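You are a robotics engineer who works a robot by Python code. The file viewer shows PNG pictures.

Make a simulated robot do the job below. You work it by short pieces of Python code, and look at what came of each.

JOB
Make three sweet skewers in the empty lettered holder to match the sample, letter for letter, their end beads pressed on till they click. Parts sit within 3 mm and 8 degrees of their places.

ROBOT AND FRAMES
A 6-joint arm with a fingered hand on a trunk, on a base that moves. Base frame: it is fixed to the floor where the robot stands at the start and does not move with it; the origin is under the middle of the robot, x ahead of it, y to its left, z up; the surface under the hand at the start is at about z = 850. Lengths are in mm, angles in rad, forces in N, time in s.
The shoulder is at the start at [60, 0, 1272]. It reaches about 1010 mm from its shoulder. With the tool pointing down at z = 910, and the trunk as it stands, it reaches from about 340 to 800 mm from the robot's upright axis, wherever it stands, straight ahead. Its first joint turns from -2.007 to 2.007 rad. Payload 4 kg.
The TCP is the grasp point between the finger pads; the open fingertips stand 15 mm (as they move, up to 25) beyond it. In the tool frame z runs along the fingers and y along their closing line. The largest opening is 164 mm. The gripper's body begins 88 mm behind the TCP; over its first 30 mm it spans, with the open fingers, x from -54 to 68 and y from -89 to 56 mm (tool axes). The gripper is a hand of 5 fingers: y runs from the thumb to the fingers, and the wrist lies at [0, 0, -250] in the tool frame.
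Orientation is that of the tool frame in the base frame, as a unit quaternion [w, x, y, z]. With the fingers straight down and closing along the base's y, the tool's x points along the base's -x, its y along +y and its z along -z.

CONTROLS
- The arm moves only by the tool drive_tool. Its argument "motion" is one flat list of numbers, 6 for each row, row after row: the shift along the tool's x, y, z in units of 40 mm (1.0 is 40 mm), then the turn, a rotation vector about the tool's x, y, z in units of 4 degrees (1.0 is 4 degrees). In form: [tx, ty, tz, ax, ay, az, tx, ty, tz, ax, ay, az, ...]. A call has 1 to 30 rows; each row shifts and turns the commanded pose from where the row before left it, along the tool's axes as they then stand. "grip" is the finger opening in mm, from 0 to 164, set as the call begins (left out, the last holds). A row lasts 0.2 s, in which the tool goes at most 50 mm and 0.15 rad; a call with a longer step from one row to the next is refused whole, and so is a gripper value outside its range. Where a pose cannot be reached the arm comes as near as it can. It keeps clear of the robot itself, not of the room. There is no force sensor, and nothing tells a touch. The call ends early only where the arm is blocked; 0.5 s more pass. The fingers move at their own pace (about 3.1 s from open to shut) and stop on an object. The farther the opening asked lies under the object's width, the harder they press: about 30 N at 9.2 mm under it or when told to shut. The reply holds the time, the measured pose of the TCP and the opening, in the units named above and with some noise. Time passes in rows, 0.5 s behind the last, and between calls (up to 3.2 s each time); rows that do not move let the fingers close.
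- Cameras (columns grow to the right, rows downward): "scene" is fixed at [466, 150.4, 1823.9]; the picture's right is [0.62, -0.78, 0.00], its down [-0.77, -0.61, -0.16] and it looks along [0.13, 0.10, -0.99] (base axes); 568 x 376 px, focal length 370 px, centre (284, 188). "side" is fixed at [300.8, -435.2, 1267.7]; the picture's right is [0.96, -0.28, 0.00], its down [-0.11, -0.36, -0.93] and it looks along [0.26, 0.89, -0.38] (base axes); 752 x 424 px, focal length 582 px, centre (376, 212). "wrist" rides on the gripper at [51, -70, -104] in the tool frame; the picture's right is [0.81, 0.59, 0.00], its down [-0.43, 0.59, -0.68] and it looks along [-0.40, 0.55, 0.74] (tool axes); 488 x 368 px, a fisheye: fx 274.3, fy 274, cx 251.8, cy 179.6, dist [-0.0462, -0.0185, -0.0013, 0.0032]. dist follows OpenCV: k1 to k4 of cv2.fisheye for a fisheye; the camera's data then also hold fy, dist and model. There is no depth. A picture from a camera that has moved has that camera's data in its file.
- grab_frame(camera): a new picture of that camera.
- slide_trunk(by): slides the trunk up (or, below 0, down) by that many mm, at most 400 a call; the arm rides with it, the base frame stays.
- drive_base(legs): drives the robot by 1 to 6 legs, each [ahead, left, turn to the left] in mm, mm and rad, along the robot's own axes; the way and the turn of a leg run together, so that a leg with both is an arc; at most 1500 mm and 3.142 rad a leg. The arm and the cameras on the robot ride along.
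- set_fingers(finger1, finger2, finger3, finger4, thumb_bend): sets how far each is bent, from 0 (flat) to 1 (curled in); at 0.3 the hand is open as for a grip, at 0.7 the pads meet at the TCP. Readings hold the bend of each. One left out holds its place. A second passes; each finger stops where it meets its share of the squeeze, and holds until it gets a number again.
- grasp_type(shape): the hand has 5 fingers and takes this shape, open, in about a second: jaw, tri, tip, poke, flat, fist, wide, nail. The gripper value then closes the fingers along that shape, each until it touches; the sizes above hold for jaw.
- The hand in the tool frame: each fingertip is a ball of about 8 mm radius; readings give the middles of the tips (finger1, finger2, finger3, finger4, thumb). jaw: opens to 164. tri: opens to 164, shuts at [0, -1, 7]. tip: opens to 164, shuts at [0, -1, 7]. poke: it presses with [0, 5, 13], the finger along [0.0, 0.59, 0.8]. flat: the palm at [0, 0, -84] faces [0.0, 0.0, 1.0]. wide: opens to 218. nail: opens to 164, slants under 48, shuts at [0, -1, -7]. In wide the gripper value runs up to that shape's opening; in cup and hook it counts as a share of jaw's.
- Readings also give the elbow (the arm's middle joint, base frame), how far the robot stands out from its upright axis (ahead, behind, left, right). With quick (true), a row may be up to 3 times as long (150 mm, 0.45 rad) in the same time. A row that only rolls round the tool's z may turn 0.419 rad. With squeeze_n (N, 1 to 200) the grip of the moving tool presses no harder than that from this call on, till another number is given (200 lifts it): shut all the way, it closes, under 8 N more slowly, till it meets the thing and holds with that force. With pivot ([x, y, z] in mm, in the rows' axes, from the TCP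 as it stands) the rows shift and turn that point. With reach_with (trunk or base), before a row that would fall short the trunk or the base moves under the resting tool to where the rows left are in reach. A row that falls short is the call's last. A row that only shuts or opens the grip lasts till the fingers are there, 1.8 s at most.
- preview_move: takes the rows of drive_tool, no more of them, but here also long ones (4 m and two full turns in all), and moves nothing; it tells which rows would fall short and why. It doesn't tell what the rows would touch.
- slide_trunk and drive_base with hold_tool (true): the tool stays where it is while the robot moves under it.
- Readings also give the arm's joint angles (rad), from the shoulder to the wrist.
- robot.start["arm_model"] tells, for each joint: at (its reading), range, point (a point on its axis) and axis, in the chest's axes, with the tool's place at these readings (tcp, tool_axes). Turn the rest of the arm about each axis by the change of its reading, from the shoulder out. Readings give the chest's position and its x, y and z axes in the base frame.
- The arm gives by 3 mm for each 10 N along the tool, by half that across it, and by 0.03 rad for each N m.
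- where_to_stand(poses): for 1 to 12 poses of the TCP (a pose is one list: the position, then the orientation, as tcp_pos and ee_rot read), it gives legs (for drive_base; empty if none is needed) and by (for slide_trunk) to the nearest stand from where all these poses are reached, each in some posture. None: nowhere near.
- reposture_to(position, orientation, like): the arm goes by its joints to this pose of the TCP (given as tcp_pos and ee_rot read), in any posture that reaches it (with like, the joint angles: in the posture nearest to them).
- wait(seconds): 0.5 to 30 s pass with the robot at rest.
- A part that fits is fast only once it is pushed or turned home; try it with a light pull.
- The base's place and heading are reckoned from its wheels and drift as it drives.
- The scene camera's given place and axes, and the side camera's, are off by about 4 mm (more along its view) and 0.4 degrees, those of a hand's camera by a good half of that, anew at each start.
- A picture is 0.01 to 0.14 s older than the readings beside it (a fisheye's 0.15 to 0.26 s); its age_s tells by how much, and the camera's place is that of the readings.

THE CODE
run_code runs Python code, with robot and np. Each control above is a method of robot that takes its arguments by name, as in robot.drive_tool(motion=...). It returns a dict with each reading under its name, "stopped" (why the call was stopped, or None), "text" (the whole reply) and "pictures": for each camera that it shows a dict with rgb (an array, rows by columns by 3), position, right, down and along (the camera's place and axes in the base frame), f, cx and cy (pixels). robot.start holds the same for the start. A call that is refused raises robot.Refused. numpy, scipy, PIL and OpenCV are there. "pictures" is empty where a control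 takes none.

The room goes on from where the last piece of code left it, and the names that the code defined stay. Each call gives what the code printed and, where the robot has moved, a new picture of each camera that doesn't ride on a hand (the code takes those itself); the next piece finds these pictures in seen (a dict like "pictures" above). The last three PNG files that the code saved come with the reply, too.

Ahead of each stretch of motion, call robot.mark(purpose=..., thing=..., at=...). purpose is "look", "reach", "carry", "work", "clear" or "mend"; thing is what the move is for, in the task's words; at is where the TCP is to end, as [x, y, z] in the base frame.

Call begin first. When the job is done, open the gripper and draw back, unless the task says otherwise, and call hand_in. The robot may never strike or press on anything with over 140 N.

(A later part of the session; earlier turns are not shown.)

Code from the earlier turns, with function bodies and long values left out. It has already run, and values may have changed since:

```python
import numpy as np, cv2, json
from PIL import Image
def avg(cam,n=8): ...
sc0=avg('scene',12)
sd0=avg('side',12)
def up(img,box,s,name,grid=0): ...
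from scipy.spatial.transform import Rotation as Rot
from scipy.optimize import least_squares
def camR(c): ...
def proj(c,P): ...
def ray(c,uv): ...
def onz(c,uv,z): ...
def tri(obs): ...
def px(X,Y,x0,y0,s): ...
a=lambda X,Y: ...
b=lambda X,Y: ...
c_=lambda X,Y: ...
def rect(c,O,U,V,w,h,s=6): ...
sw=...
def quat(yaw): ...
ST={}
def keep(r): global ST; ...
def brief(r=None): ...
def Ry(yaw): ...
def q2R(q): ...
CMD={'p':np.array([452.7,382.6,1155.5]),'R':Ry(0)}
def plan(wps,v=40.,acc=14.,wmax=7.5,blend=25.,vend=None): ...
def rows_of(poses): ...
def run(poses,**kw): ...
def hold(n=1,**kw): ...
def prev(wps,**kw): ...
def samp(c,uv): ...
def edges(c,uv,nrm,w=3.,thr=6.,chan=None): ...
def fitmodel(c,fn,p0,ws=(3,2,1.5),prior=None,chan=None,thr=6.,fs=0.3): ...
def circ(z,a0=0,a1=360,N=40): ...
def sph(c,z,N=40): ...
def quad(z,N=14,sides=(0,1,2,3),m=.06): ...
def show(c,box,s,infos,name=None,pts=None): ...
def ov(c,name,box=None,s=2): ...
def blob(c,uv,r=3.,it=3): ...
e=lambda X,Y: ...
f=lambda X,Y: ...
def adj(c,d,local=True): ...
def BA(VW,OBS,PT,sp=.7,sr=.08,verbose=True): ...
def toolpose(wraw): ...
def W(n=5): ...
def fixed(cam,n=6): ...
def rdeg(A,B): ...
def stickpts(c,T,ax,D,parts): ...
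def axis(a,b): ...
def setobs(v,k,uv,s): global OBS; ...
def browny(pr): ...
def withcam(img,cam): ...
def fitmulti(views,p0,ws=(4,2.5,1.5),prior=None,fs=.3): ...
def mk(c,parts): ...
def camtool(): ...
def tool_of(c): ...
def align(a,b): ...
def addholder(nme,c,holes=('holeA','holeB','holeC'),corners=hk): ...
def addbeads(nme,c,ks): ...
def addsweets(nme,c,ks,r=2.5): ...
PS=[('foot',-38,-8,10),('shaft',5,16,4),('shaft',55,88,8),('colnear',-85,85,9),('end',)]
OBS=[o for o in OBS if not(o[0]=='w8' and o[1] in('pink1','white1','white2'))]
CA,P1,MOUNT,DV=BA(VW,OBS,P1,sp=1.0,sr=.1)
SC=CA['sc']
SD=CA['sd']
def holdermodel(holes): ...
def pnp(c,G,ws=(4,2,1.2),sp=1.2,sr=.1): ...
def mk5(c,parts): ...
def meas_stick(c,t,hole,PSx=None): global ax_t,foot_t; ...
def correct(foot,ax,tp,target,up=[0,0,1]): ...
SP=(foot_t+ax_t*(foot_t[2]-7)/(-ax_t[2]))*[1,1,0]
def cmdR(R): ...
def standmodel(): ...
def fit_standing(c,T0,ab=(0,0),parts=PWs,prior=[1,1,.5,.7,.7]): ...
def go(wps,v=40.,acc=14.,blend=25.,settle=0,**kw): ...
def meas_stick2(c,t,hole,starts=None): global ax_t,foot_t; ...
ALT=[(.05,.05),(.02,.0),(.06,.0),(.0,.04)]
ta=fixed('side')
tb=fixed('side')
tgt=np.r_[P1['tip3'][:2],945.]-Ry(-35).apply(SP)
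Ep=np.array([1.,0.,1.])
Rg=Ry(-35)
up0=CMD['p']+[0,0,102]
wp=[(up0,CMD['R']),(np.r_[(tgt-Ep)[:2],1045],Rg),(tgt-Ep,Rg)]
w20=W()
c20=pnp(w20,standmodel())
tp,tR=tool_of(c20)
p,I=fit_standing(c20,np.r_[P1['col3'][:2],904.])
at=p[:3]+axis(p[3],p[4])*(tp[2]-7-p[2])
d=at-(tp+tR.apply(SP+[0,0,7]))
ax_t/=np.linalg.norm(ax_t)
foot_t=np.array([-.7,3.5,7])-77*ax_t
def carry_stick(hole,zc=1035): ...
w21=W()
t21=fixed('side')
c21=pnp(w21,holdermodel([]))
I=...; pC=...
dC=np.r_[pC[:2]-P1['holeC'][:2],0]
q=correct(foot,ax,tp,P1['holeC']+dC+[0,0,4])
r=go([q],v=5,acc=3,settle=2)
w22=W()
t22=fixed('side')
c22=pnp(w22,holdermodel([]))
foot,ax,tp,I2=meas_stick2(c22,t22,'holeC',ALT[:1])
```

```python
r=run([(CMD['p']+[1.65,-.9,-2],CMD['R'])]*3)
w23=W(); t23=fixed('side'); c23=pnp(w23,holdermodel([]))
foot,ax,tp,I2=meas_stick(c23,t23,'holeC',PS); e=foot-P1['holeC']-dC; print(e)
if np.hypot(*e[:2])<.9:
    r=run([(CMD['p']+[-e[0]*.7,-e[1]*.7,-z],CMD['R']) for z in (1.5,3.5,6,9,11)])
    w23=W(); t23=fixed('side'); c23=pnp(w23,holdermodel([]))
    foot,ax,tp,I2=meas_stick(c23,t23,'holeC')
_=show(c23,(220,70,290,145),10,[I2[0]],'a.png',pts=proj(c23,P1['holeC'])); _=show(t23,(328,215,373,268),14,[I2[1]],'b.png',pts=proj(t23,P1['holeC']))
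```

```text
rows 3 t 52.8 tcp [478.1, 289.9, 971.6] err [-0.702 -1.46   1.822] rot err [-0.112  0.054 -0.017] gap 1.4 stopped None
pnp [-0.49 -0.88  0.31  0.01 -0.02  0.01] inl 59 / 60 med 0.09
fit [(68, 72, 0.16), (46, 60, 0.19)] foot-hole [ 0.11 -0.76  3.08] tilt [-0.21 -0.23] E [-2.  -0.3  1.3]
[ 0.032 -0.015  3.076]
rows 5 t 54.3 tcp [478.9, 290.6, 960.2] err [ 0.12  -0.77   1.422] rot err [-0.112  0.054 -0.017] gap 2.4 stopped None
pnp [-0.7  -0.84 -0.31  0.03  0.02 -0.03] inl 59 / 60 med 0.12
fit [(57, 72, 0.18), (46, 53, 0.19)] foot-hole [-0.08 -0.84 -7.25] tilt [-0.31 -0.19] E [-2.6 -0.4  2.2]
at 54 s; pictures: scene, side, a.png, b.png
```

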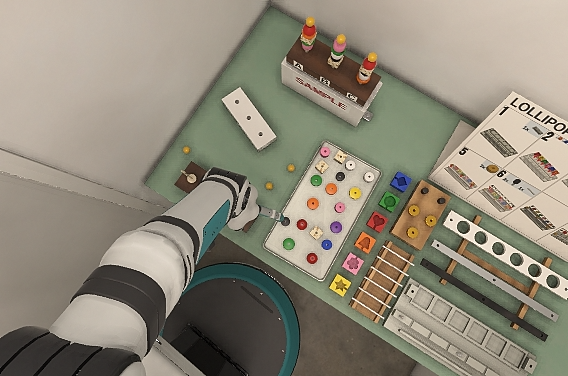

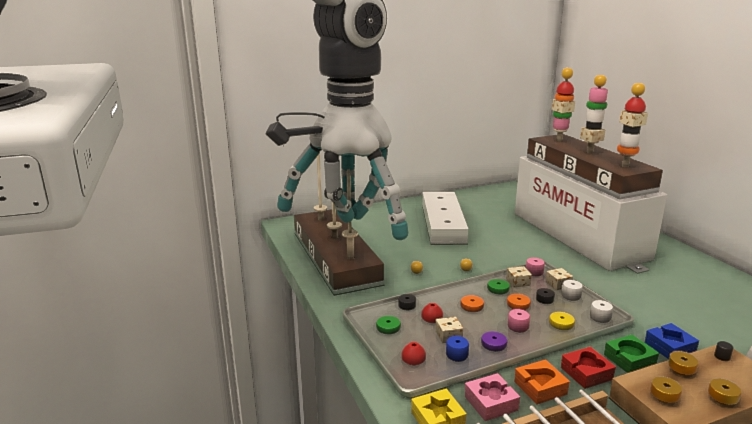

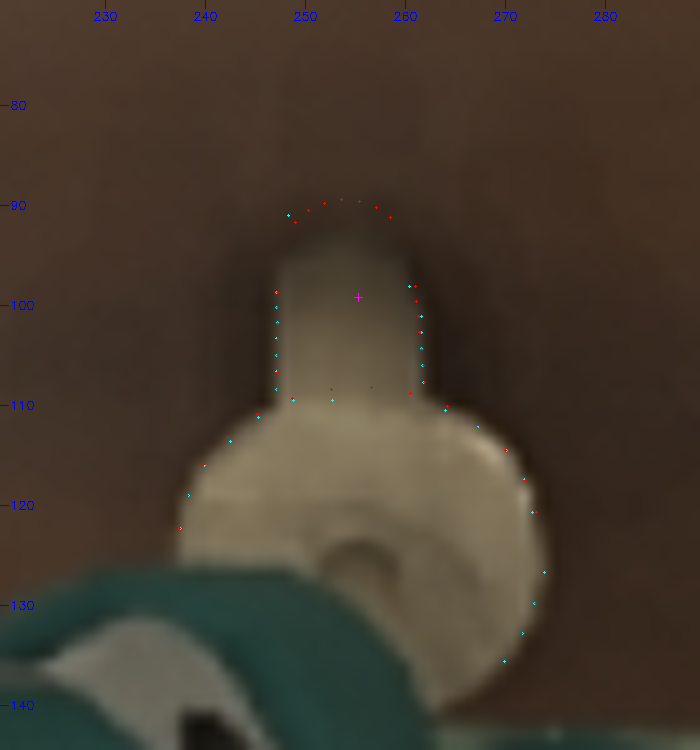

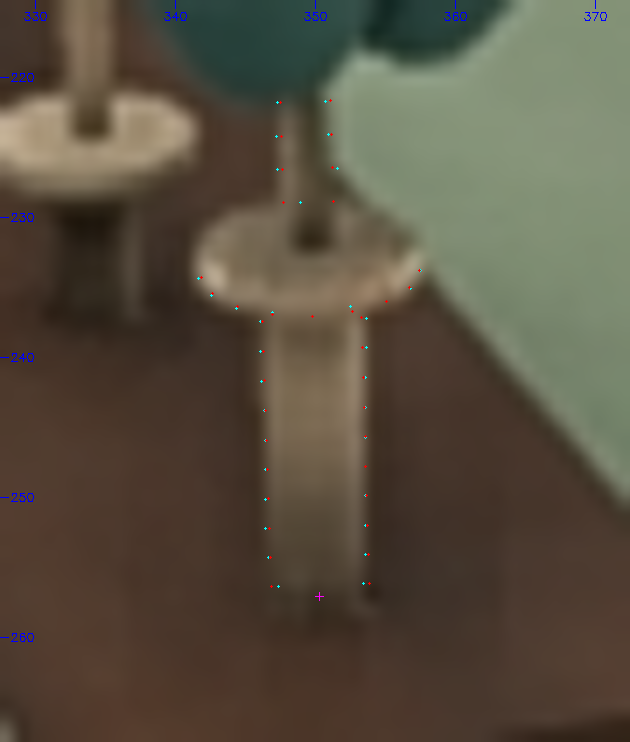

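```python
r=run([(CMD['p']+[.3*min(1,z/8),.2*min(1,z/8),-z],CMD['R']) for z in (3,8,13,16,18,19.3)])
ta=fixed('side')
robot.mark(purpose='clear',thing='stick for C',at=[479,291,1040])
r=hold(2,grip=38); tb=fixed('side',12); print(ST['fingertips'])
w24=W()
Image.fromarray(np.hstack([up(t['rgb'],(330,215,370,268),10,None,10) for t in (ta,tb)])).save('a.png')
_=up(sd0['rgb'],(365,250,625,375),5,'b.png',10)
_=up(sc0['rgb'],(255,135,390,285),7,'c.png',10)
for k in sw: print(k,P1[k].round(1))
```

```text
rows 6 t 56.0 tcp [479.9, 291.2, 941.5] err [ 0.82  -0.37   2.022] rot err [-0.112  0.054 -0.017] gap 2.5 stopped None
rows 2 t 57.8 tcp [479.8, 290.8, 940.7] err [ 0.72  -0.77   1.222] rot err [-0.112  0.054 -0.017] gap 37.6 stopped None
[[112.3, -35.7, -9.5], [15.4, 21.0, 6.1], [-16.3, 21.8, 7.4], [-113.0, -37.3, -10.9], [-0.2, -27.3, 6.8]]
pink1 [738.1 225.7 873.6]
nou1 [701.2 207.9 871.7]
nou2 [752.6 185.2 871.1]
white1 [750.8 151.5 873.3]
white2 [755.4  94.8 873.2]
black1 [711.7 154.7 865.6]
green1 [664.2 197.5 864. ]
or1 [671.  152.9 863.3]
or2 [610.3 167.  863.9]
yellow [700.2  97.1 863.2]
pink2 [644.6 106.2 873.3]
black2 [529.  194.3 865.9]
red1 [549.4 155.9 874.1]
nou3 [554.5 113.9 871.7]
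purple [598.8  82.1 863.5]
green2 [489.5 151.6 863.9]
blue [548.1  75.  873.4]
red2 [497.9  83.  873.7]
at 58 s; pictures: scene, side, a.png, b.png, c.png
```

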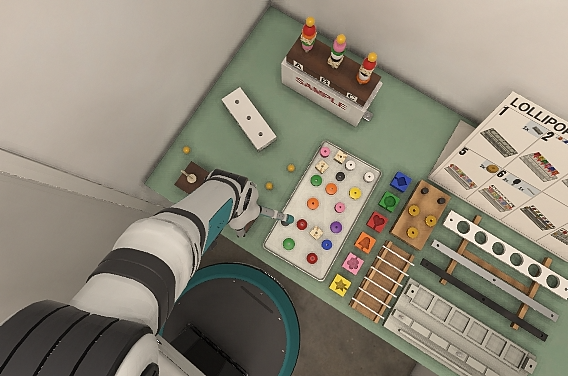

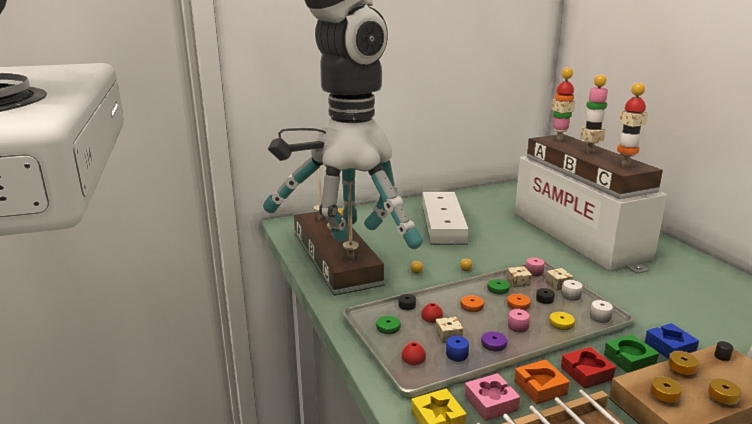

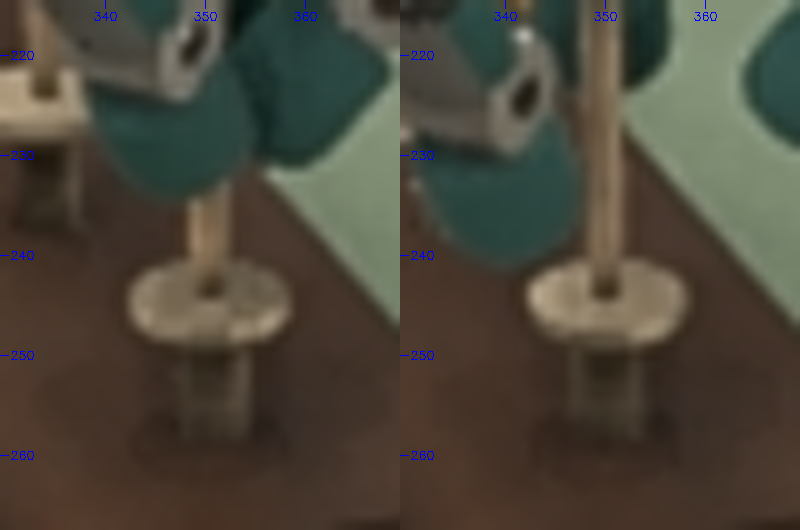

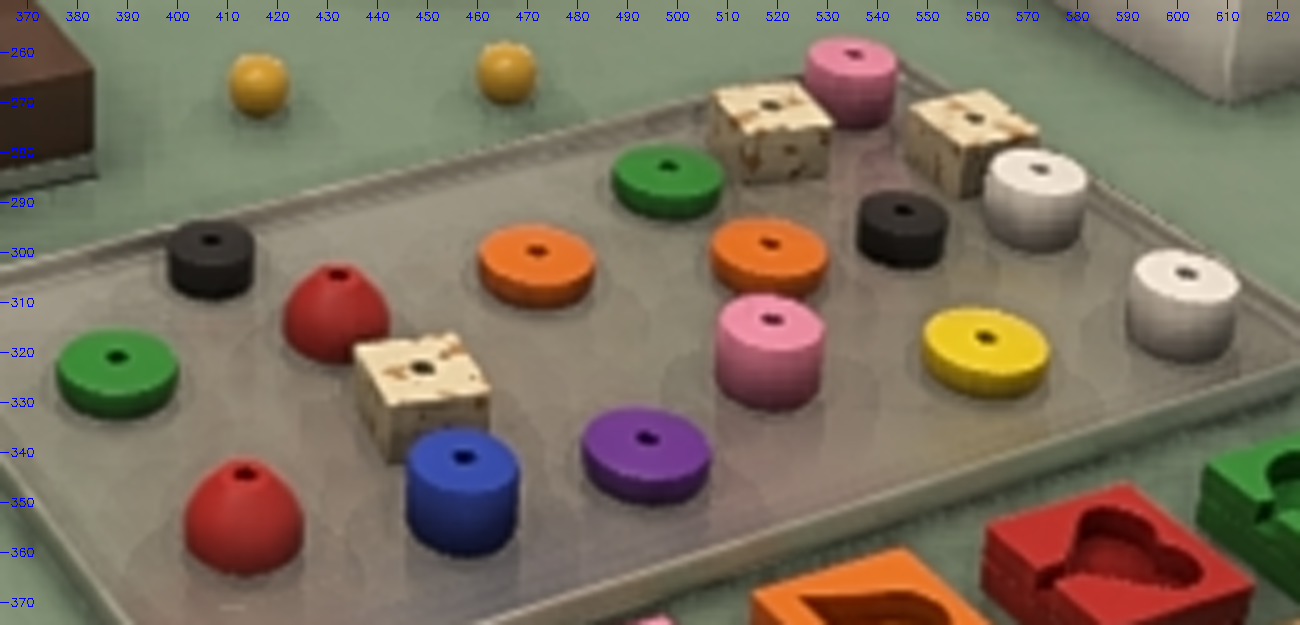

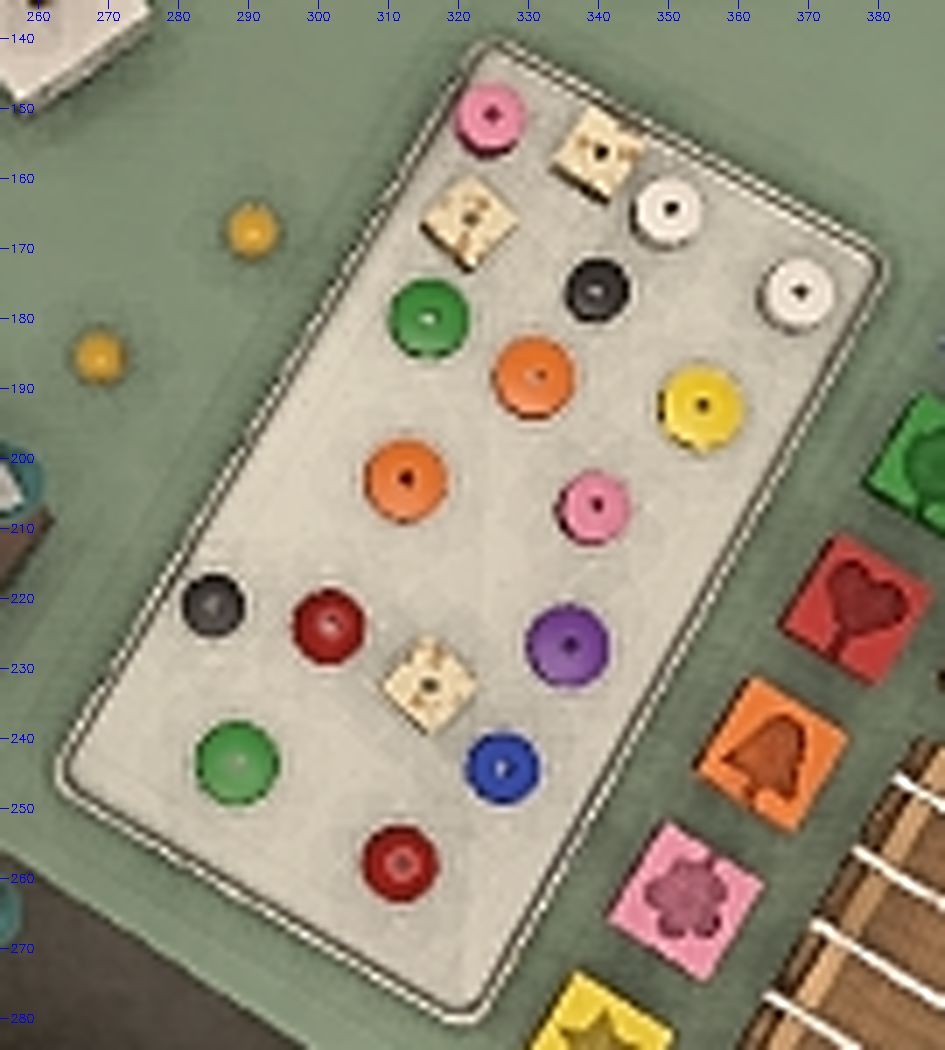

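```python
def prof(kind,R,h,e=None):
    if kind=='red':
        t=np.linspace(0,1,16); e=e or .8
        return np.array([(R-1.2,0)]+[(3.8+(R-3.8)*np.sqrt(max(0,1-s**2))**(2*e),1.5+(h-1.5)*s) for s in t])
    e=e or 1.5; A=np.radians(np.linspace(0,90,5))
    return np.array([(R-e+e*np.sin(a_),e-e*np.cos(a_)) for a_ in A]+[(R-e+e*np.cos(a_),h-e+e*np.sin(a_)) for a_ in A])
def cloud(kind,R,h,e=None,N=72):
    """points about the middle of the top face, z up"""
    if kind=='nou':
        e=e or .8; A=np.radians(np.linspace(0,90,3)); out=[]
        for sx in(-1,1):
            for sy in(-1,1):
                for z,sz in((0,1),(-h,-1)):
                    for a_ in A:
                        for b_ in A[:2]*2: out.append([sx*(R-e+e*np.cos(a_)*np.cos(b_)),sy*(R-e+e*np.sin(a_)*np.cos(b_)),z-sz*e+sz*e*np.sin(b_)])
        return np.array(out)
    pr=prof(kind,R,h,e); A=np.radians(np.linspace(0,360,N,endpoint=False))
    return np.stack([pr[:,0,None]*np.cos(A),pr[:,0,None]*np.sin(A),(pr[:,1,None]-h)+0*A],-1).reshape(-1,3)
from scipy.spatial import ConvexHull
def hull_samples(uv,step=1.5):
    H=uv[ConvexHull(uv).vertices]; H2=np.vstack([H,H[:1]]); d=np.diff(H2,axis=0); L=np.linalg.norm(d,axis=1); s=np.r_[0,np.cumsum(L)]
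    t=np.arange(0,s[-1],step); i=np.minimum(np.searchsorted(s,t,side='right')-1,len(L)-1); P=H2[i]+d[i]*((t-s[i])/L[i])[:,None]
    n=np.stack([d[i,1],-d[i,0]],1)/L[i][:,None]; n*=np.sign(((P-H.mean(0))*n).sum(1))[:,None]; return P,n
def silfit(views,fn,p0,prior,ws=(2,1.5,1.2),extra=None,step=1.5,fs=.3):
    """views: (cam,validfn or None); fn(p)-> convex cloud"""
    p=np.array(p0,float); p0=p.copy()
    for w in ws:
        M=[]
        for c,val in views:
            uv,n=hull_samples(proj(c,fn(p)),step if c.get('model') else 1.); q,ok=edges(c,uv,n,w if c.get('model') else min(w,1.5),3.)
            if val is not None: ok&=val(c,q,n)
            M.append((q[ok],n[ok]))
        def rs(x):
            P=fn(x); return [(proj(c,P)@n.T).max(0)-(q*n).sum(1) if len(q) else np.zeros(0) for (c,_),(q,n) in zip(views,M)]
        def res(x): return np.r_[np.concatenate(rs(x)),extra(x) if extra else [],.3*(x-p0)/np.array(prior)]
        p=least_squares(res,p,loss='soft_l1',f_scale=fs,diff_step=None,x_scale=1.).x; p=least_squares(res,p,loss='cauchy',f_scale=fs).x
    return p,[dict(q=q,uv=hull_samples(proj(c,fn(p)),2.)[0],n=int((abs(r)<.5).sum()),N=len(q),med=float(np.median(abs(r))) if len(r) else 0) for (c,_),(q,n),r in zip(views,M,rs(p))]
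S0=withcam(sd0,SD); C0=withcam(sc0,SC)
kind=lambda k:''.join(ch for ch in k if not ch.isdigit())
D0={'pink':(13,20,2.),'white':(13,20,2.),'blue':(13,20,2.),'green':(15,10,2.5),'or':(15,10,2.5),'yellow':(15,10,2.5),'purple':(15,10,2.5),'black':(11.5,12,1.),'red':(13.5,21,.6),'nou':(13,18,.8)}
II=[];II2=[];YAW={}
for k in sw:
    kd=kind(k); R_,h_,e_=D0[kd]; y0=0
    if kd=='nou':
        y0={'nou1':-14,'nou2':10,'nou3':-8}[k]
    fn=lambda p:Rot.from_euler('z',p[6],degrees=True).apply(cloud(kd,p[3],p[4],p[5]))+p[:3]
    hs=[(c,[o[2] for o in OBS if o[0]==v and o[1]==k][0]) for v,c in (('sd',S0),('sc',C0))]
    ex=lambda p:np.concatenate([1.5*(proj(c,p[:3])-u) for c,u in hs])
    p,I=silfit([(S0,None),(C0,None)],fn,[*P1[k],R_,h_,e_,y0],[1,1,1,2,2,.3,10 if kd=='nou' else .01],extra=ex,ws=(1.5,1.5,1.2)); II.append(I[0]); II2.append(I[1]); YAW[k]=p[6]
    print(k,p.round(1),'bottom',round(p[2]-p[4],1),I[0]['n'],I[0]['N'])
_=show(S0,(365,250,625,375),5,II,'a.png'); _=show(C0,(255,135,390,285),7,II2,'b.png')
print('rim',[tri(o) for o in [[(C0,px(490,40,255,135,7)),(S0,px(880,55,365,250,5))],[(C0,px(60,775,255,135,7)),(S0,(344.5,312.5))],[(C0,px(465,1020,255,135,7)),(S0,(407,391.5))],[(C0,px(888,265,255,135,7)),(S0,(632,318))]]])
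```

```text
pink1 [737.8 225.6 873.5  12.8  19.5   2.1  -0. ] bottom 854.0 52 58
nou1 [701.  207.3 871.5  13.2  17.6   0.8 -10.4] bottom 853.9 52 67
nou2 [752.5 185.6 871.7  12.4  19.1   0.7  10.5] bottom 852.7 55 68
white1 [750.  151.3 873.7  12.6  20.1   2.   -0. ] bottom 853.6 61 66
white2 [755.1  94.6 873.2  12.7  20.    2.   -0. ] bottom 853.2 61 71
black1 [711.6 154.3 865.7  11.6  11.8   1.   -0. ] bottom 853.8 57 57
green1 [664.2 197.3 864.1  15.4  11.1   4.7  -0. ] bottom 853.0 62 62
or1 [670.6 152.8 863.5  15.3   9.5   2.5  -0. ] bottom 854.0 50 57
or2 [610.  166.8 864.   15.5  10.5   3.8  -0. ] bottom 853.5 63 63
yellow [699.9  96.7 863.5  14.7  10.    1.6   0. ] bottom 853.6 65 68
pink2 [644.2 105.7 873.5  13.   19.5   2.2  -0. ] bottom 854.1 71 74
black2 [528.9 194.1 865.9  11.6  12.    1.1  -0. ] bottom 853.9 54 54
red1 [549.4 156.  873.9  13.8  18.3   0.7  -0. ] bottom 855.6 58 61
nou3 [554.7 114.1 871.4  13.   17.8   0.   -8. ] bottom 853.6 59 73
purple [598.7  82.2 863.4  15.3  10.    3.2   0. ] bottom 853.4 75 75
green2 [489.3 151.6 863.8  15.5  10.4   4.3  -0. ] bottom 853.4 70 70
blue [547.9  74.6 873.7  12.8  19.7   2.5   0. ] bottom 854.1 81 82
red2 [497.7  82.7 873.8  14.   18.1   0.7   0. ] bottom 855.7 70 74
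rim [(array([762.898, 246.164, 859.879]), [array([-0.7,  0.3]), array([ 1.3, -0.2])]), (array([445.517, 200.068, 854.834]), [array([-0.,  0.]), array([0., 0.])]), (array([469.822,  29.658, 856.45 ]), [array([ 0.5, -0.4]), array([-1.5,  0. ])]), (array([787.735,  74.311, 859.31 ]), [array([-0.2,  0.1]), array([ 0.6, -0.1])])]
at 58 s; pictures: a.png, b.png
```

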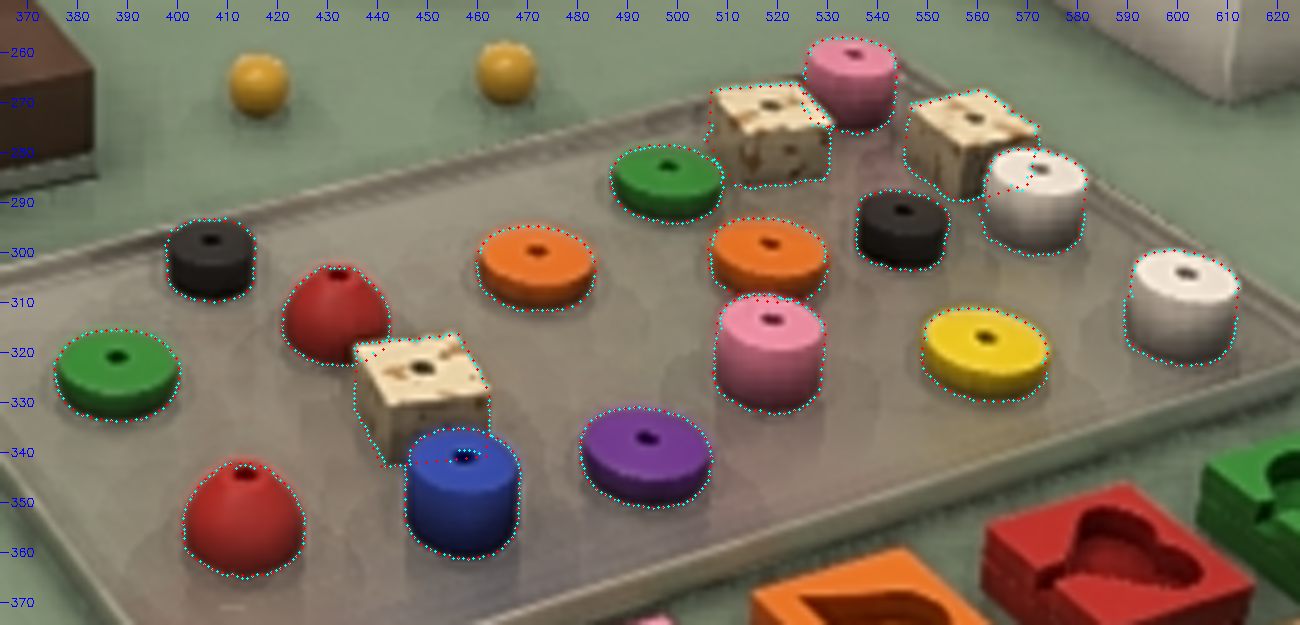

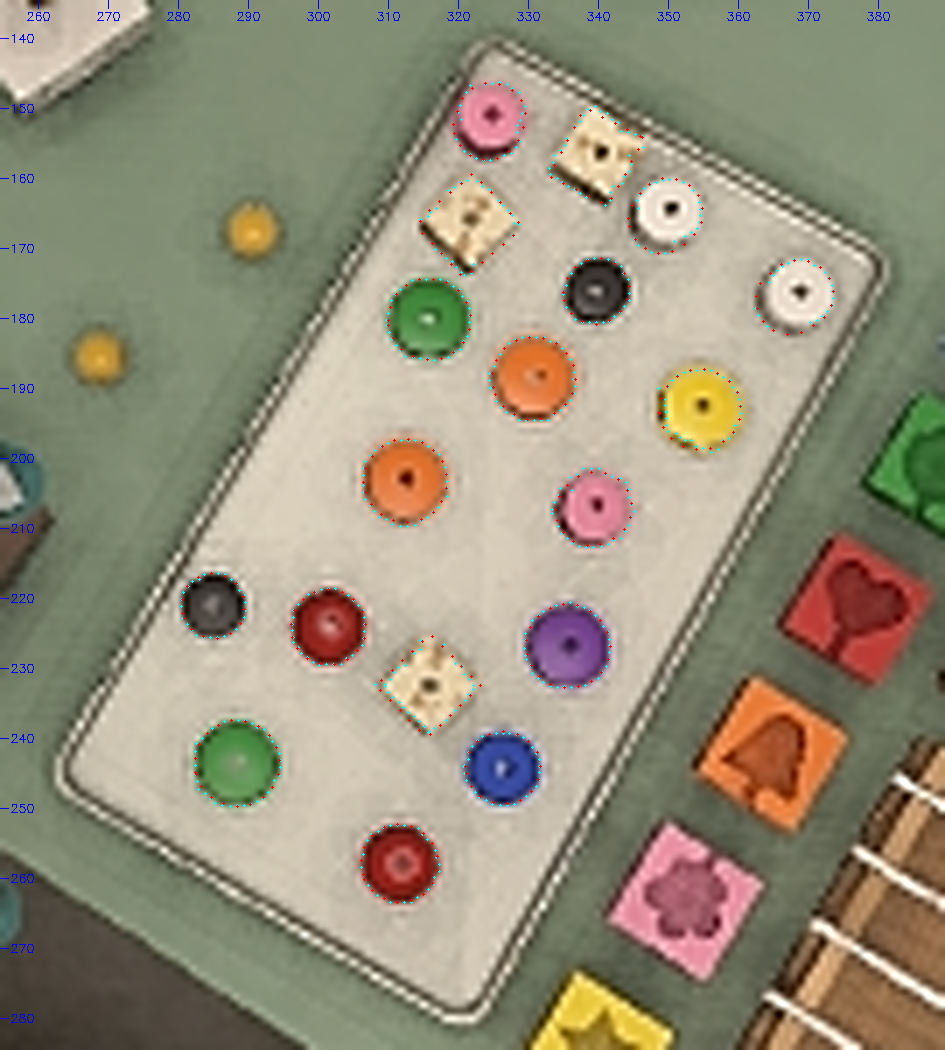

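```python
TZ=853.6
DIM={'pink':(12.9,20,2.2),'white':(12.8,20,2.2),'blue':(12.9,20,2.2),'green':(15.3,10,3.5),'or':(15.3,10,3.5),'yellow':(15.3,10,3.5),'purple':(15.3,10,3.5),'black':(11.6,12,1.),'red':(14,20,.7),'nou':(13,18,.6)}
GH={'pink':12,'white':12,'green':8.7,'or':8.7,'black':8.7,'red':8.5,'nou':11}
RIM=np.array([onz(C0,px(*p,255,135,7),859.5)[:2] for p in [(486,30),(52,782),(470,1032),(895,262)]]); print(RIM)
MOLD=[onz(C0,uv,866)[:2] for uv in [(401,182),(389.5,201),(378,221.5),(365.5,242),(353,263),(341,285)]]; print(np.round(MOLD))
def sd_box(P,c,yaw,hx,hy,z1):
    q=Rot.from_euler('z',-yaw,degrees=True).apply(P-np.r_[c[:2],0]); d=np.stack([abs(q[:,0])-hx,abs(q[:,1])-hy,q[:,2]-z1],1)
    return np.linalg.norm(np.maximum(d,0),axis=1)+np.minimum(d.max(1),0)
def sd_cyl(P,c,r,z1):
    d=np.stack([np.linalg.norm(P[:,:2]-c[:2],axis=1)-r,P[:,2]-z1],1); return np.linalg.norm(np.maximum(d,0),axis=1)+np.minimum(d.max(1),0)
def obst(P,present,beads=('bead1','bead2','bead3')):
    o={}
    for k in present:
        R_,h_,_=DIM[kind(k)]
        if kind(k)=='nou': o[k]=sd_box(P,P1[k],YAW[k],13,13,TZ+18)
        elif kind(k)=='red': o[k]=np.minimum(sd_cyl(P,P1[k],14,TZ+8),sd_cyl(P,P1[k],10,TZ+20))
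        else: o[k]=sd_cyl(P,P1[k],R_,TZ+h_)
    for i in range(4):
        A,B=RIM[i],RIM[(i+1)%4]; d=B-A; n=np.array([-d[1],d[0]])/np.linalg.norm(d); n*=np.sign(n@(RIM.mean(0)-A))
        o['rim%d'%i]=sd_box(P,(A+B)/2+2*n,np.degrees(np.arctan2(d[1],d[0])),np.linalg.norm(d)/2,2.5,860)
    for i,m in enumerate(MOLD): o['mold%d'%i]=sd_cyl(P,m,29,869)
    for k in beads: o[k]=sd_cyl(P,P1[k],8.5,868)
    o['holder']=sd_box(P,P1['holeB'],5,38,111,886)
    for k in 'ABC': o['stick'+k]=sd_cyl(P,P1['hole'+k],17,1005)
    o['stand']=sd_box(P,np.array([683,441]),-16,31,86,879)
    o['sample']=sd_box(P,np.array([884,326]),6,52,122,1110)
    o['card']=sd_box(P,np.array([850,-100]),6,70,110,1100)
    return o
def handsph(g):
    S=[];O=[]
    for a_ in (54,126,270):
        e=np.array([np.cos(np.radians(a_)),np.sin(np.radians(a_)),0]); r=g/2+8
        for rr,z,rad in [(r,7,8.5),(r+4,0,10),(r+8,-6,10),(r+12,-14,10),(r+17,-26,9),(45,-45,11),(42,-65,10)]: S.append([*(e*rr+[0,0,z]),rad])
    for a_ in (-18,198):
        e=np.array([np.cos(np.radians(a_)),np.sin(np.radians(a_)),0])
        for rr,z,rad in [(117,-9,10),(108,-3,10),(100,2,9.5),(92,5,9),(90,-5,10),(100,-25,10),(82,-20,10),(80,-45,10),(60,-65,10)]: O.append([*(e*rr+[0,0,z]),rad])
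    return np.array(S),np.array(O)
def clear(k,yaw,present,gh=None,extra=9):
    R_,h_,_=DIM[kind(k)]; S,O=handsph(2*R_+extra+(10 if kind(k)=='nou' else 0)); tp=np.r_[P1[k][:2],TZ+(gh or GH[kind(k)])+7]; out=[]
    for X in (S,O):
        o=obst(Ry(yaw).apply(X[:,:3])+tp,[j for j in present if j!=k]); m={j:(v-X[:,3]).min() for j,v in o.items()}; j=min(m,key=m.get); out.append((round(m[j],1),j))
    return out
def best(k,present,lo=-140,hi=55):
    ys=np.arange(lo,hi+1,3.) if kind(k)!='nou' else [y for y in YAW[k]+90*np.arange(-3,3) if lo-45<y<hi+20]
    L=[]
    for y in ys:
        (a1,j1),(a2,j2)=clear(k,y,present); L.append((min(a1,6)+0*a2 if a2>8 else min(min(a1,6),a2-2),y,a1,j1,a2,j2))
    return max(L,key=lambda l:l[0]-.012*abs(l[1]+45))
present=list(sw)
for k in sw:
    if kind(k) in GH: print(k,best(k,present))
```

```text
[[767.039 248.978]
 [441.902 200.539]
 [466.069  26.591]
 [790.859  72.567]]
[[797.  19.]
 [738.  13.]
 [676.   6.]
 [614.  -0.]
 [552.  -6.]
 [490. -15.]]
pink1 (np.float64(-1.9), np.float64(-26.0), np.float64(-1.9), 'rim3', np.float64(1.2), 'rim0')
nou1 (np.float64(-9.6), np.float64(-10.36831956565357), np.float64(-9.6), 'pink1', np.float64(-1.7), 'rim3')
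nou2 (np.float64(-8.9), np.float64(-79.5018198760668), np.float64(-3.9), 'rim3', np.float64(-6.9), 'white2')
white1 (np.float64(-2.9), np.float64(-125.0), np.float64(-2.9), 'rim3', np.float64(-0.4), 'yellow')
white2 (np.float64(-2.9), np.float64(-11.0), np.float64(-2.9), 'rim2', np.float64(2.1), 'pink2')
black1 (np.float64(0.5), np.float64(1.0), np.float64(0.5), 'nou2', np.float64(3.4), 'pink2')
green1 (np.float64(-3.6), np.float64(-71.0), np.float64(-2.5), 'nou1', np.float64(-1.6), 'pink2')
or1 (np.float64(-3.4), np.float64(-92.0), np.float64(0.5), 'black1', np.float64(-1.4), 'bead2')
or2 (np.float64(1.7000000000000002), np.float64(-62.0), np.float64(6.5), 'or1', np.float64(3.7), 'purple')
pink2 (np.float64(-3.1), np.float64(28.0), np.float64(5.9), 'or1', np.float64(-1.1), 'rim2')
black2 (np.float64(-3.3), np.float64(-29.0), np.float64(-3.3), 'rim0', np.float64(3.1), 'rim0')
red1 (np.float64(-2.3), np.float64(-59.0), np.float64(8.7), 'or2', np.float64(-0.3), 'blue')
nou3 (np.float64(-8.4), np.float64(-97.99071833847051), np.float64(-0.2), 'purple', np.float64(-6.4), 'black2')
green2 (np.float64(6.0), np.float64(-134.0), np.float64(6.0), 'red1', np.float64(11.4), 'rim0')
red2 (np.float64(2.0), np.float64(34.0), np.float64(2.0), 'rim1', np.float64(4.6), 'purple')
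at 58 s; pictures: none, as the robot has not moved
```

```python
COL=907.3
STACK={'A':[],'B':[],'C':[]}
BEADS=['bead1','bead2','bead3']
def stack_top(L): return COL+sum(DIM[kind(k)][1] for k in STACK[L])
WN=np.array([-0.0958,1,0])/np.hypot(.0958,1); WP=np.array([520,566.,0])
BODY=np.array([[0,0,-110,48],[0,0,-150,36],[0,0,-200,45],[0,0,-250,62],[51,-70,-104,22],[35,-48,-122,12]]+[[42*np.cos(np.radians(a_)),42*np.sin(np.radians(a_)),-98,16] for a_ in(-18,54,126,198,270)],float)
def check(poses,g,held=None,verbose=True):
    S,O=handsph(g); X=np.vstack([S,O,BODY]+([np.array([[0,0,7,held]])] if held else [])); res={}
    pp=[(CMD['p'],CMD['R'])]+list(poses)
    for (p0,Ra),(p1,Rb) in zip(pp[:-1],pp[1:]):
        for t in(.25,.5,.75,1):
            R=Rot.from_rotvec((Rb*Ra.inv()).as_rotvec()*t)*Ra; p=p0+(p1-p0)*t; P=R.apply(X[:,:3])+p; o={}
            for L in 'ABC':
                h=P1['hole'+L]; d=sd_cyl(P,h,4,1002 if L not in DONE else 1010)
                if STACK[L]: d=np.minimum(d,sd_cyl(P,h,18,stack_top(L)))
                if np.linalg.norm(p[:2]-h[:2])<6: d=np.where(np.linalg.norm(P[:,:2]-h[:2],axis=1)<50,99,d)
                o['stick'+L]=d
            o['holder']=sd_box(P,P1['holeB'],5,38,111,886); o['stand']=sd_box(P,np.array([683,441]),-16,31,86,879)
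            o['sample']=sd_box(P,np.array([884,326]),6,52,122,1110); o['wall']=-(P-WP)@WN
            for j,v in o.items(): res[j]=min(res.get(j,999),(v-X[:,3]).min())
    m=min(res.values())
    if verbose: print('clear',{k:round(float(v)) for k,v in res.items() if v<25})
    return m
DONE=[]
def pnp_tray(c,target,sp=1.5,sr=.12):
    def G(keys): return [(circ(P1[k][2],N=14)([*P1[k][:2],3.1]),lambda pr:pr.max(-1),8) for k in keys]
    u0=proj(c,P1[target]); u=blob(c,blob(c,u0,9,2),6.5); dist=np.linalg.norm(P1[target]-c['position'])
    sh=(u-u0)*dist/274
    c1=adj(c,np.r_[-sh,0,0,0,0]); keys=[]
    for k in present:
        uv=proj(c1,P1[k])
        if not(12<uv[0]<476 and 8<uv[1]<330): continue
        rp=3.1*274/np.linalg.norm(P1[k]-c['position']); ub=blob(c1,uv,rp+2.5,3)
        A=np.radians(np.arange(0,360,30)); ring=samp(c1,ub+(rp+1.5)*np.stack([np.cos(A),np.sin(A)],1)).max(1); ce=samp(c1,ub[None]).max()
        if np.linalg.norm(ub-uv)<3 and ce<.62*np.percentile(ring,20): keys.append((k,ub))
    P=np.array([P1[k] for k,_ in keys]); U=np.array([u_ for _,u_ in keys])
    res=lambda x:np.r_[(proj(adj(c,x),P)-U).ravel(),.4*x/np.array([sp]*3+[sr]*3)]
    d=least_squares(res,np.r_[-sh,0,0,0,0],loss='soft_l1',f_scale=.4).x; cc=adj(c,d); r=proj(cc,P)-U
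    print('pnp_tray',d.round(2),{k:r[i].round(1).tolist() for i,(k,_) in enumerate(keys)})
    cc['U']=U; cc['tgt']=onz(cc,u,P1[target][2]); return cc
NAME={'pink':'pink marshmallow','white':'white marshmallow','green':'green ring','or':'orange ring','black':'black liquorice','red':'red gumdrop','nou':'nougat cube','bead':'end bead'}
CUR={}
def to_hover(k,yaw,L,gh=None,extra=9,hov=24,zc=1032,dry=False):
    kd=kind(k); g=2*DIM[kd][0]+extra+(8 if kd=='nou' else 0)
    tgt=np.r_[P1[k][:2],TZ+(gh or GH[kd])+7]; Rg=Ry(yaw); q=tgt+[0,0,hov]-np.array([0,-.5,1.])
    a0=np.r_[CMD['p'][:2],zc+8]; dirv=q[:2]-a0[:2]
    for f_ in (.35,.5,.65,.8,1.):
        wp=[(a0,CMD['R']),(np.r_[a0[:2]+f_*dirv,zc],Rot.from_rotvec((Rg*CMD['R'].inv()).as_rotvec()*min(1,f_+.15))*CMD['R']),(q+[0,0,32],Rg),(q,Rg)]
        ps=plan(wp,40,10,blend=[16,50,25])
        if check(ps,g,verbose=False)>7: break
    m=check(ps,g); print('f',f_,'rows',len(ps))
    if dry or m<4: return False
    CUR.clear(); CUR.update(k=k,kd=kd,yaw=yaw,L=L,tgt=tgt,g=g)
    robot.mark(purpose='reach',thing=NAME[kd]+' for '+L,at=tgt.round(1).tolist())
    run(ps+[ps[-1]]*2,**({'grip':float(g)} if abs(g-ST['finger_gap'])>3.2 else {})); return True
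def meas_hover(name='a.png'):
    w=W(); c=pnp_tray(w,CUR['k']); tp,tR=tool_of(c); CUR.update(c=c,tp=tp,tR=tR)
    print('target seen',(c['tgt']-P1[CUR['k']]).round(2),'tp-tgt',(tp-CUR['tgt']).round(2),'E',(tp-CMD['p']).round(1),'rot',rdeg(tR,Ry(CUR['yaw'])).round(2))
    show(c,(0,0,488,300),2.5,[],name,pts=proj(c,np.array([P1[k] for k in present])))
if to_hover('or2',-62,'C'): meas_hover()
```

```text
clear {'stickB': 21, 'stickC': 8, 'holder': 11}
f 0.65 rows 13
rows 15 t 60.9 tcp [611.4, 167.3, 893.1] err [ 1.136 -0.185  0.8  ] rot err [-0.236  0.275  0.249] gap 37.6 stopped None
pnp_tray [-0.37 -1.31  0.28  0.03  0.03  0.  ] {'pink1': [-0.2, -0.2], 'nou1': [0.3, 0.4], 'nou2': [-0.1, -0.2], 'or2': [-0.1, 0.1], 'yellow': [0.4, 0.0], 'red1': [-0.0, -0.1], 'nou3': [-0.9, 0.1], 'blue': [0.5, -0.2]}
target seen [-0.07  0.05  0.  ] tp-tgt [-2.05  1.8  23.42] E [-2.   1.3  0.4] rot [-0.13  0.42  0.22]
at 61 s; pictures: scene, side, a.png
```

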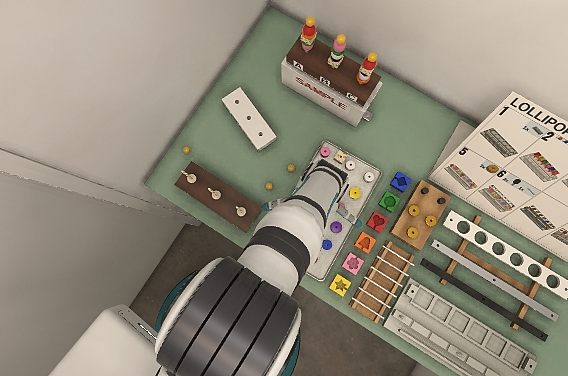

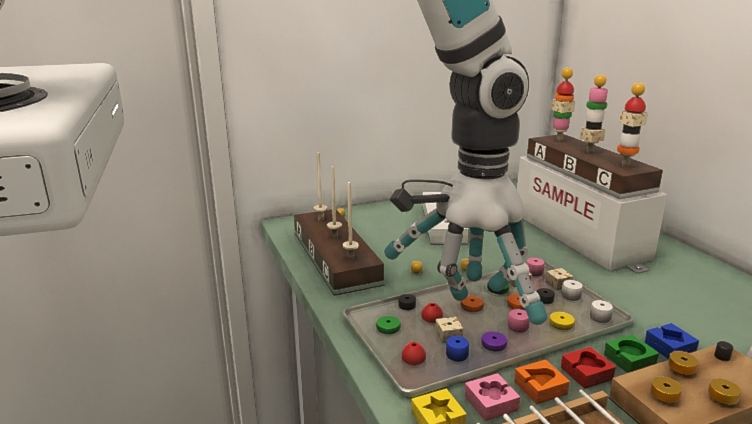

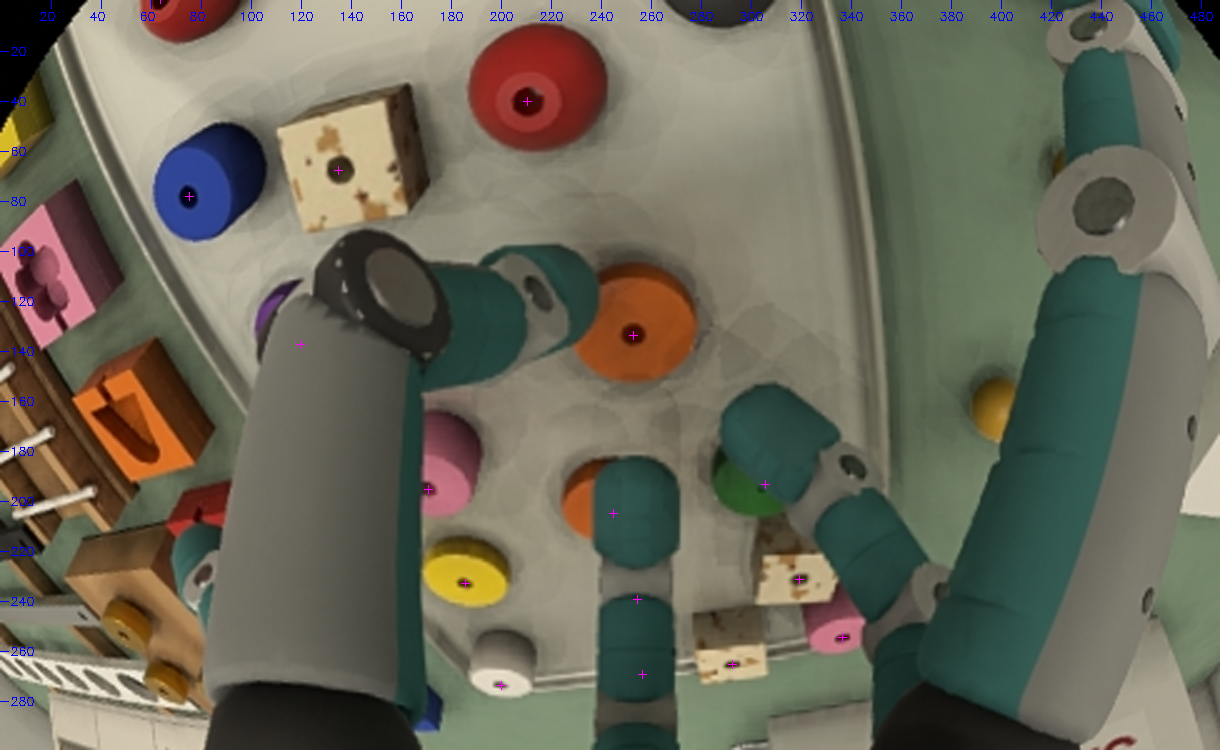

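```python
GC=np.array([-.3,1.2,0])   # where a round thing comes to lie, in my tool frame
def descend(dz=0):
    k=CUR['k']; Rg=Ry(CUR['yaw']); tgt=CUR['tgt']+np.r_[(CUR['c']['tgt']-P1[k])[:2],dz]-Rg.apply(GC)
    q=CMD['p']+tgt-CUR['tp']; Rq=Rg*CUR['tR'].inv()*CMD['R']; p0=CMD['p'].copy()
    run([(np.r_[p0[:2]+(q-p0)[:2]*a_,p0[2]+(q-p0)[2]*b_],Rq) for a_,b_ in((.7,.17),(1,.5),(1,.83),(1,1))]+[(q,Rq)])
descend()
w25=W(); c25=pnp_tray(w25,'or2'); tp,tR=tool_of(c25); print(tp-CUR['tgt'],ST['fingertips'])
t25=fixed('side')
_=show(c25,(170,80,350,230),5,[],'a.png',pts=proj(c25,np.array([P1['or2'],tp+tR.apply([0,0,5])])))
_=show(t25,(380,250,570,360),6,[],'b.png',pts=proj(t25,tR.apply(ST['fingertips'])+tp))
```

```text
rows 5 t 62.2 tcp [609.3, 165.2, 870.8] err [-1.747 -0.234  1.922] rot err [-0.03   0.363 -0.045] gap 37.6 stopped None
pnp_tray [-0.73 -1.77  1.78  0.09  0.14 -0.03] {'nou1': [0.2, 0.2], 'green1': [-0.2, -0.2], 'or2': [0.1, 0.1], 'yellow': [0.5, -0.4], 'red1': [-0.0, 0.0], 'nou3': [-1.0, 0.1], 'blue': [0.6, -0.2], 'red2': [-0.1, 0.0]}
[-2.638 -1.118  0.483] [[112.0, -36.7, -10.9], [15.8, 21.4, 5.8], [-16.3, 21.8, 7.4], [-113.0, -37.3, -10.9], [-0.2, -27.3, 6.8]]
at 62 s; pictures: scene, side, a.png, b.png
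```

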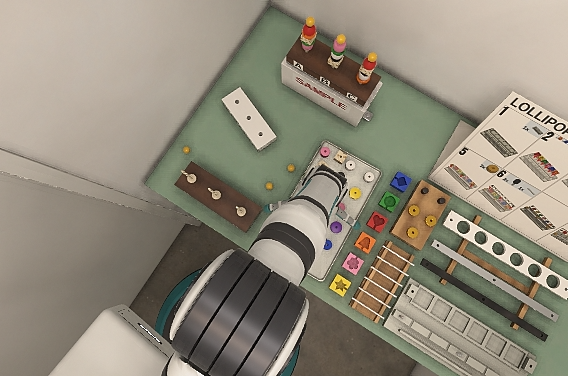

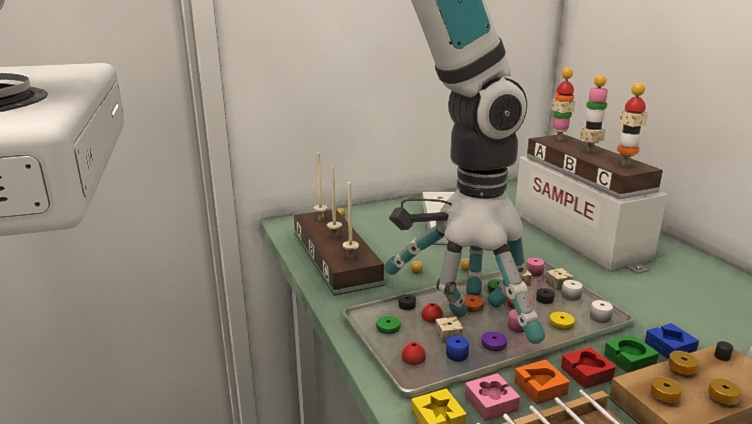

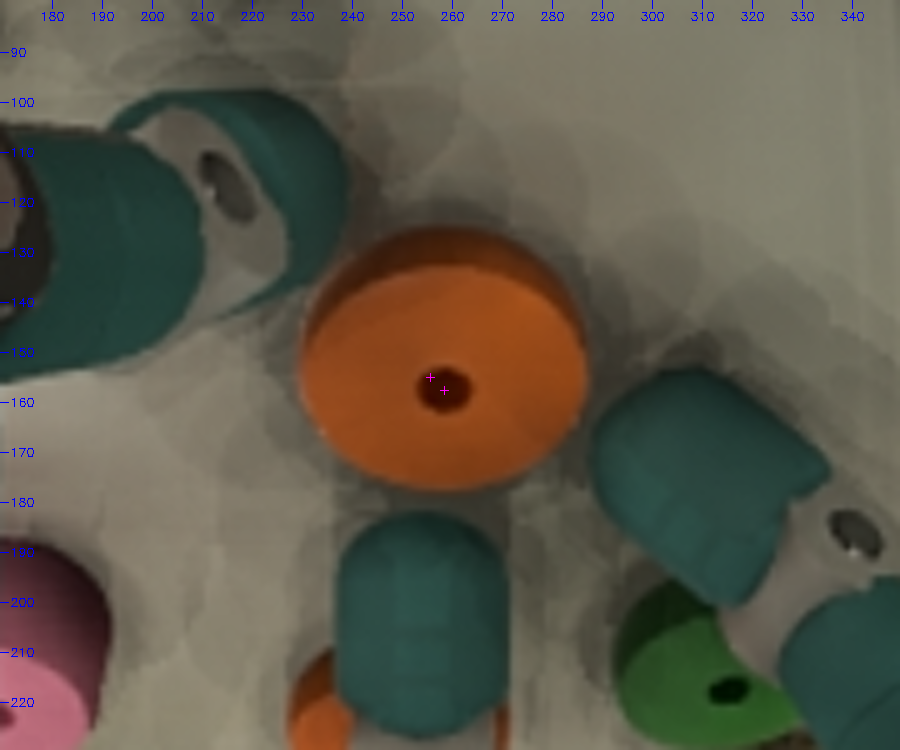

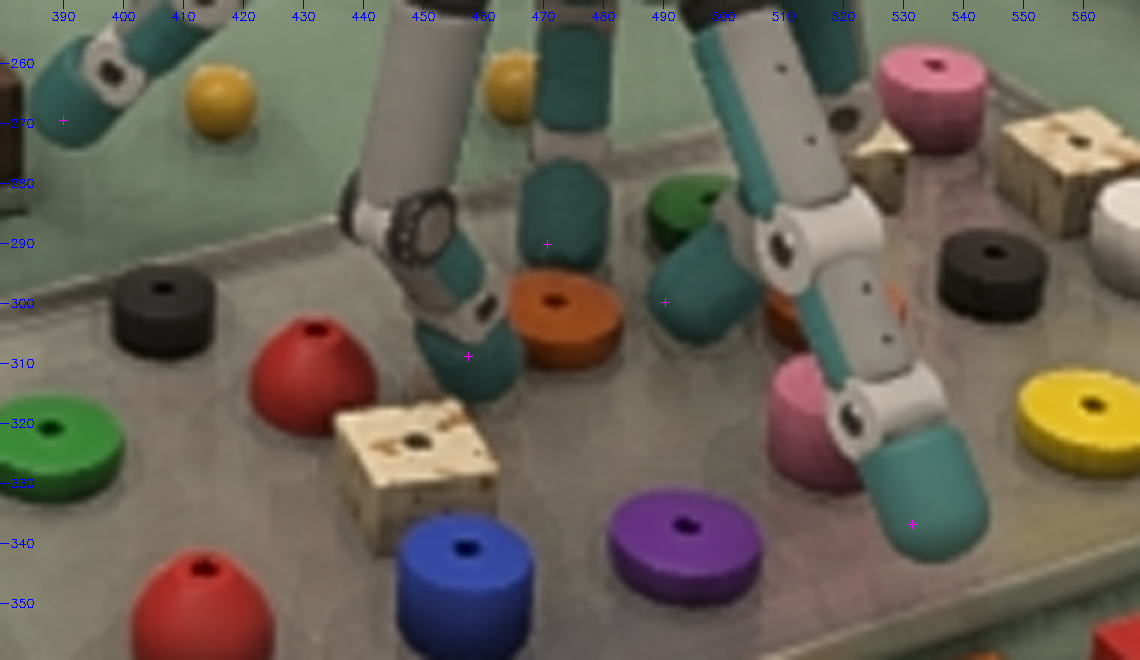

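```python
r=hold(3,grip=24,squeeze_n=12); print(r['fingertips'])
w26=W(); c26=pnp_tray(w26,'or2'); tp,tR=tool_of(c26); print(tp-CUR['tgt'],tR.inv().apply(c26['tgt']-tp))
t26=fixed('side')
_=show(c26,(170,80,350,230),5,[],'a.png',pts=proj(c26,np.array([P1['or2'],tp+tR.apply([0,0,5])])))
_=show(t26,(380,250,570,360),6,[],'b.png',pts=proj(t26,tR.apply(ST['fingertips'])+tp))
```

```text
rows 3 t 63.7 tcp [609.4, 165.5, 870.6] err [-1.647  0.066  1.722] rot err [-0.03   0.363 -0.045] gap 28.0 stopped None
[[99.1, -31.7, 0.3], [11.8, 17.3, 6.1], [-11.7, 14.7, 6.7], [-100.4, -33.5, 0.5], [0.5, -19.7, 6.0]]
pnp_tray [-0.66 -1.71  1.72  0.07  0.17 -0.04] {'nou1': [0.1, 0.2], 'green1': [-0.3, 0.0], 'or2': [0.7, -0.4], 'yellow': [0.2, -0.3], 'red1': [-0.3, 0.1], 'nou3': [-1.2, 0.2], 'purple': [0.8, 0.6], 'blue': [0.5, -0.4], 'red2': [-0.2, -0.1]}
[-2.463 -0.77   0.41 ] [-0.959  2.541  5.838]
at 64 s; pictures: scene, side, a.png, b.png
```

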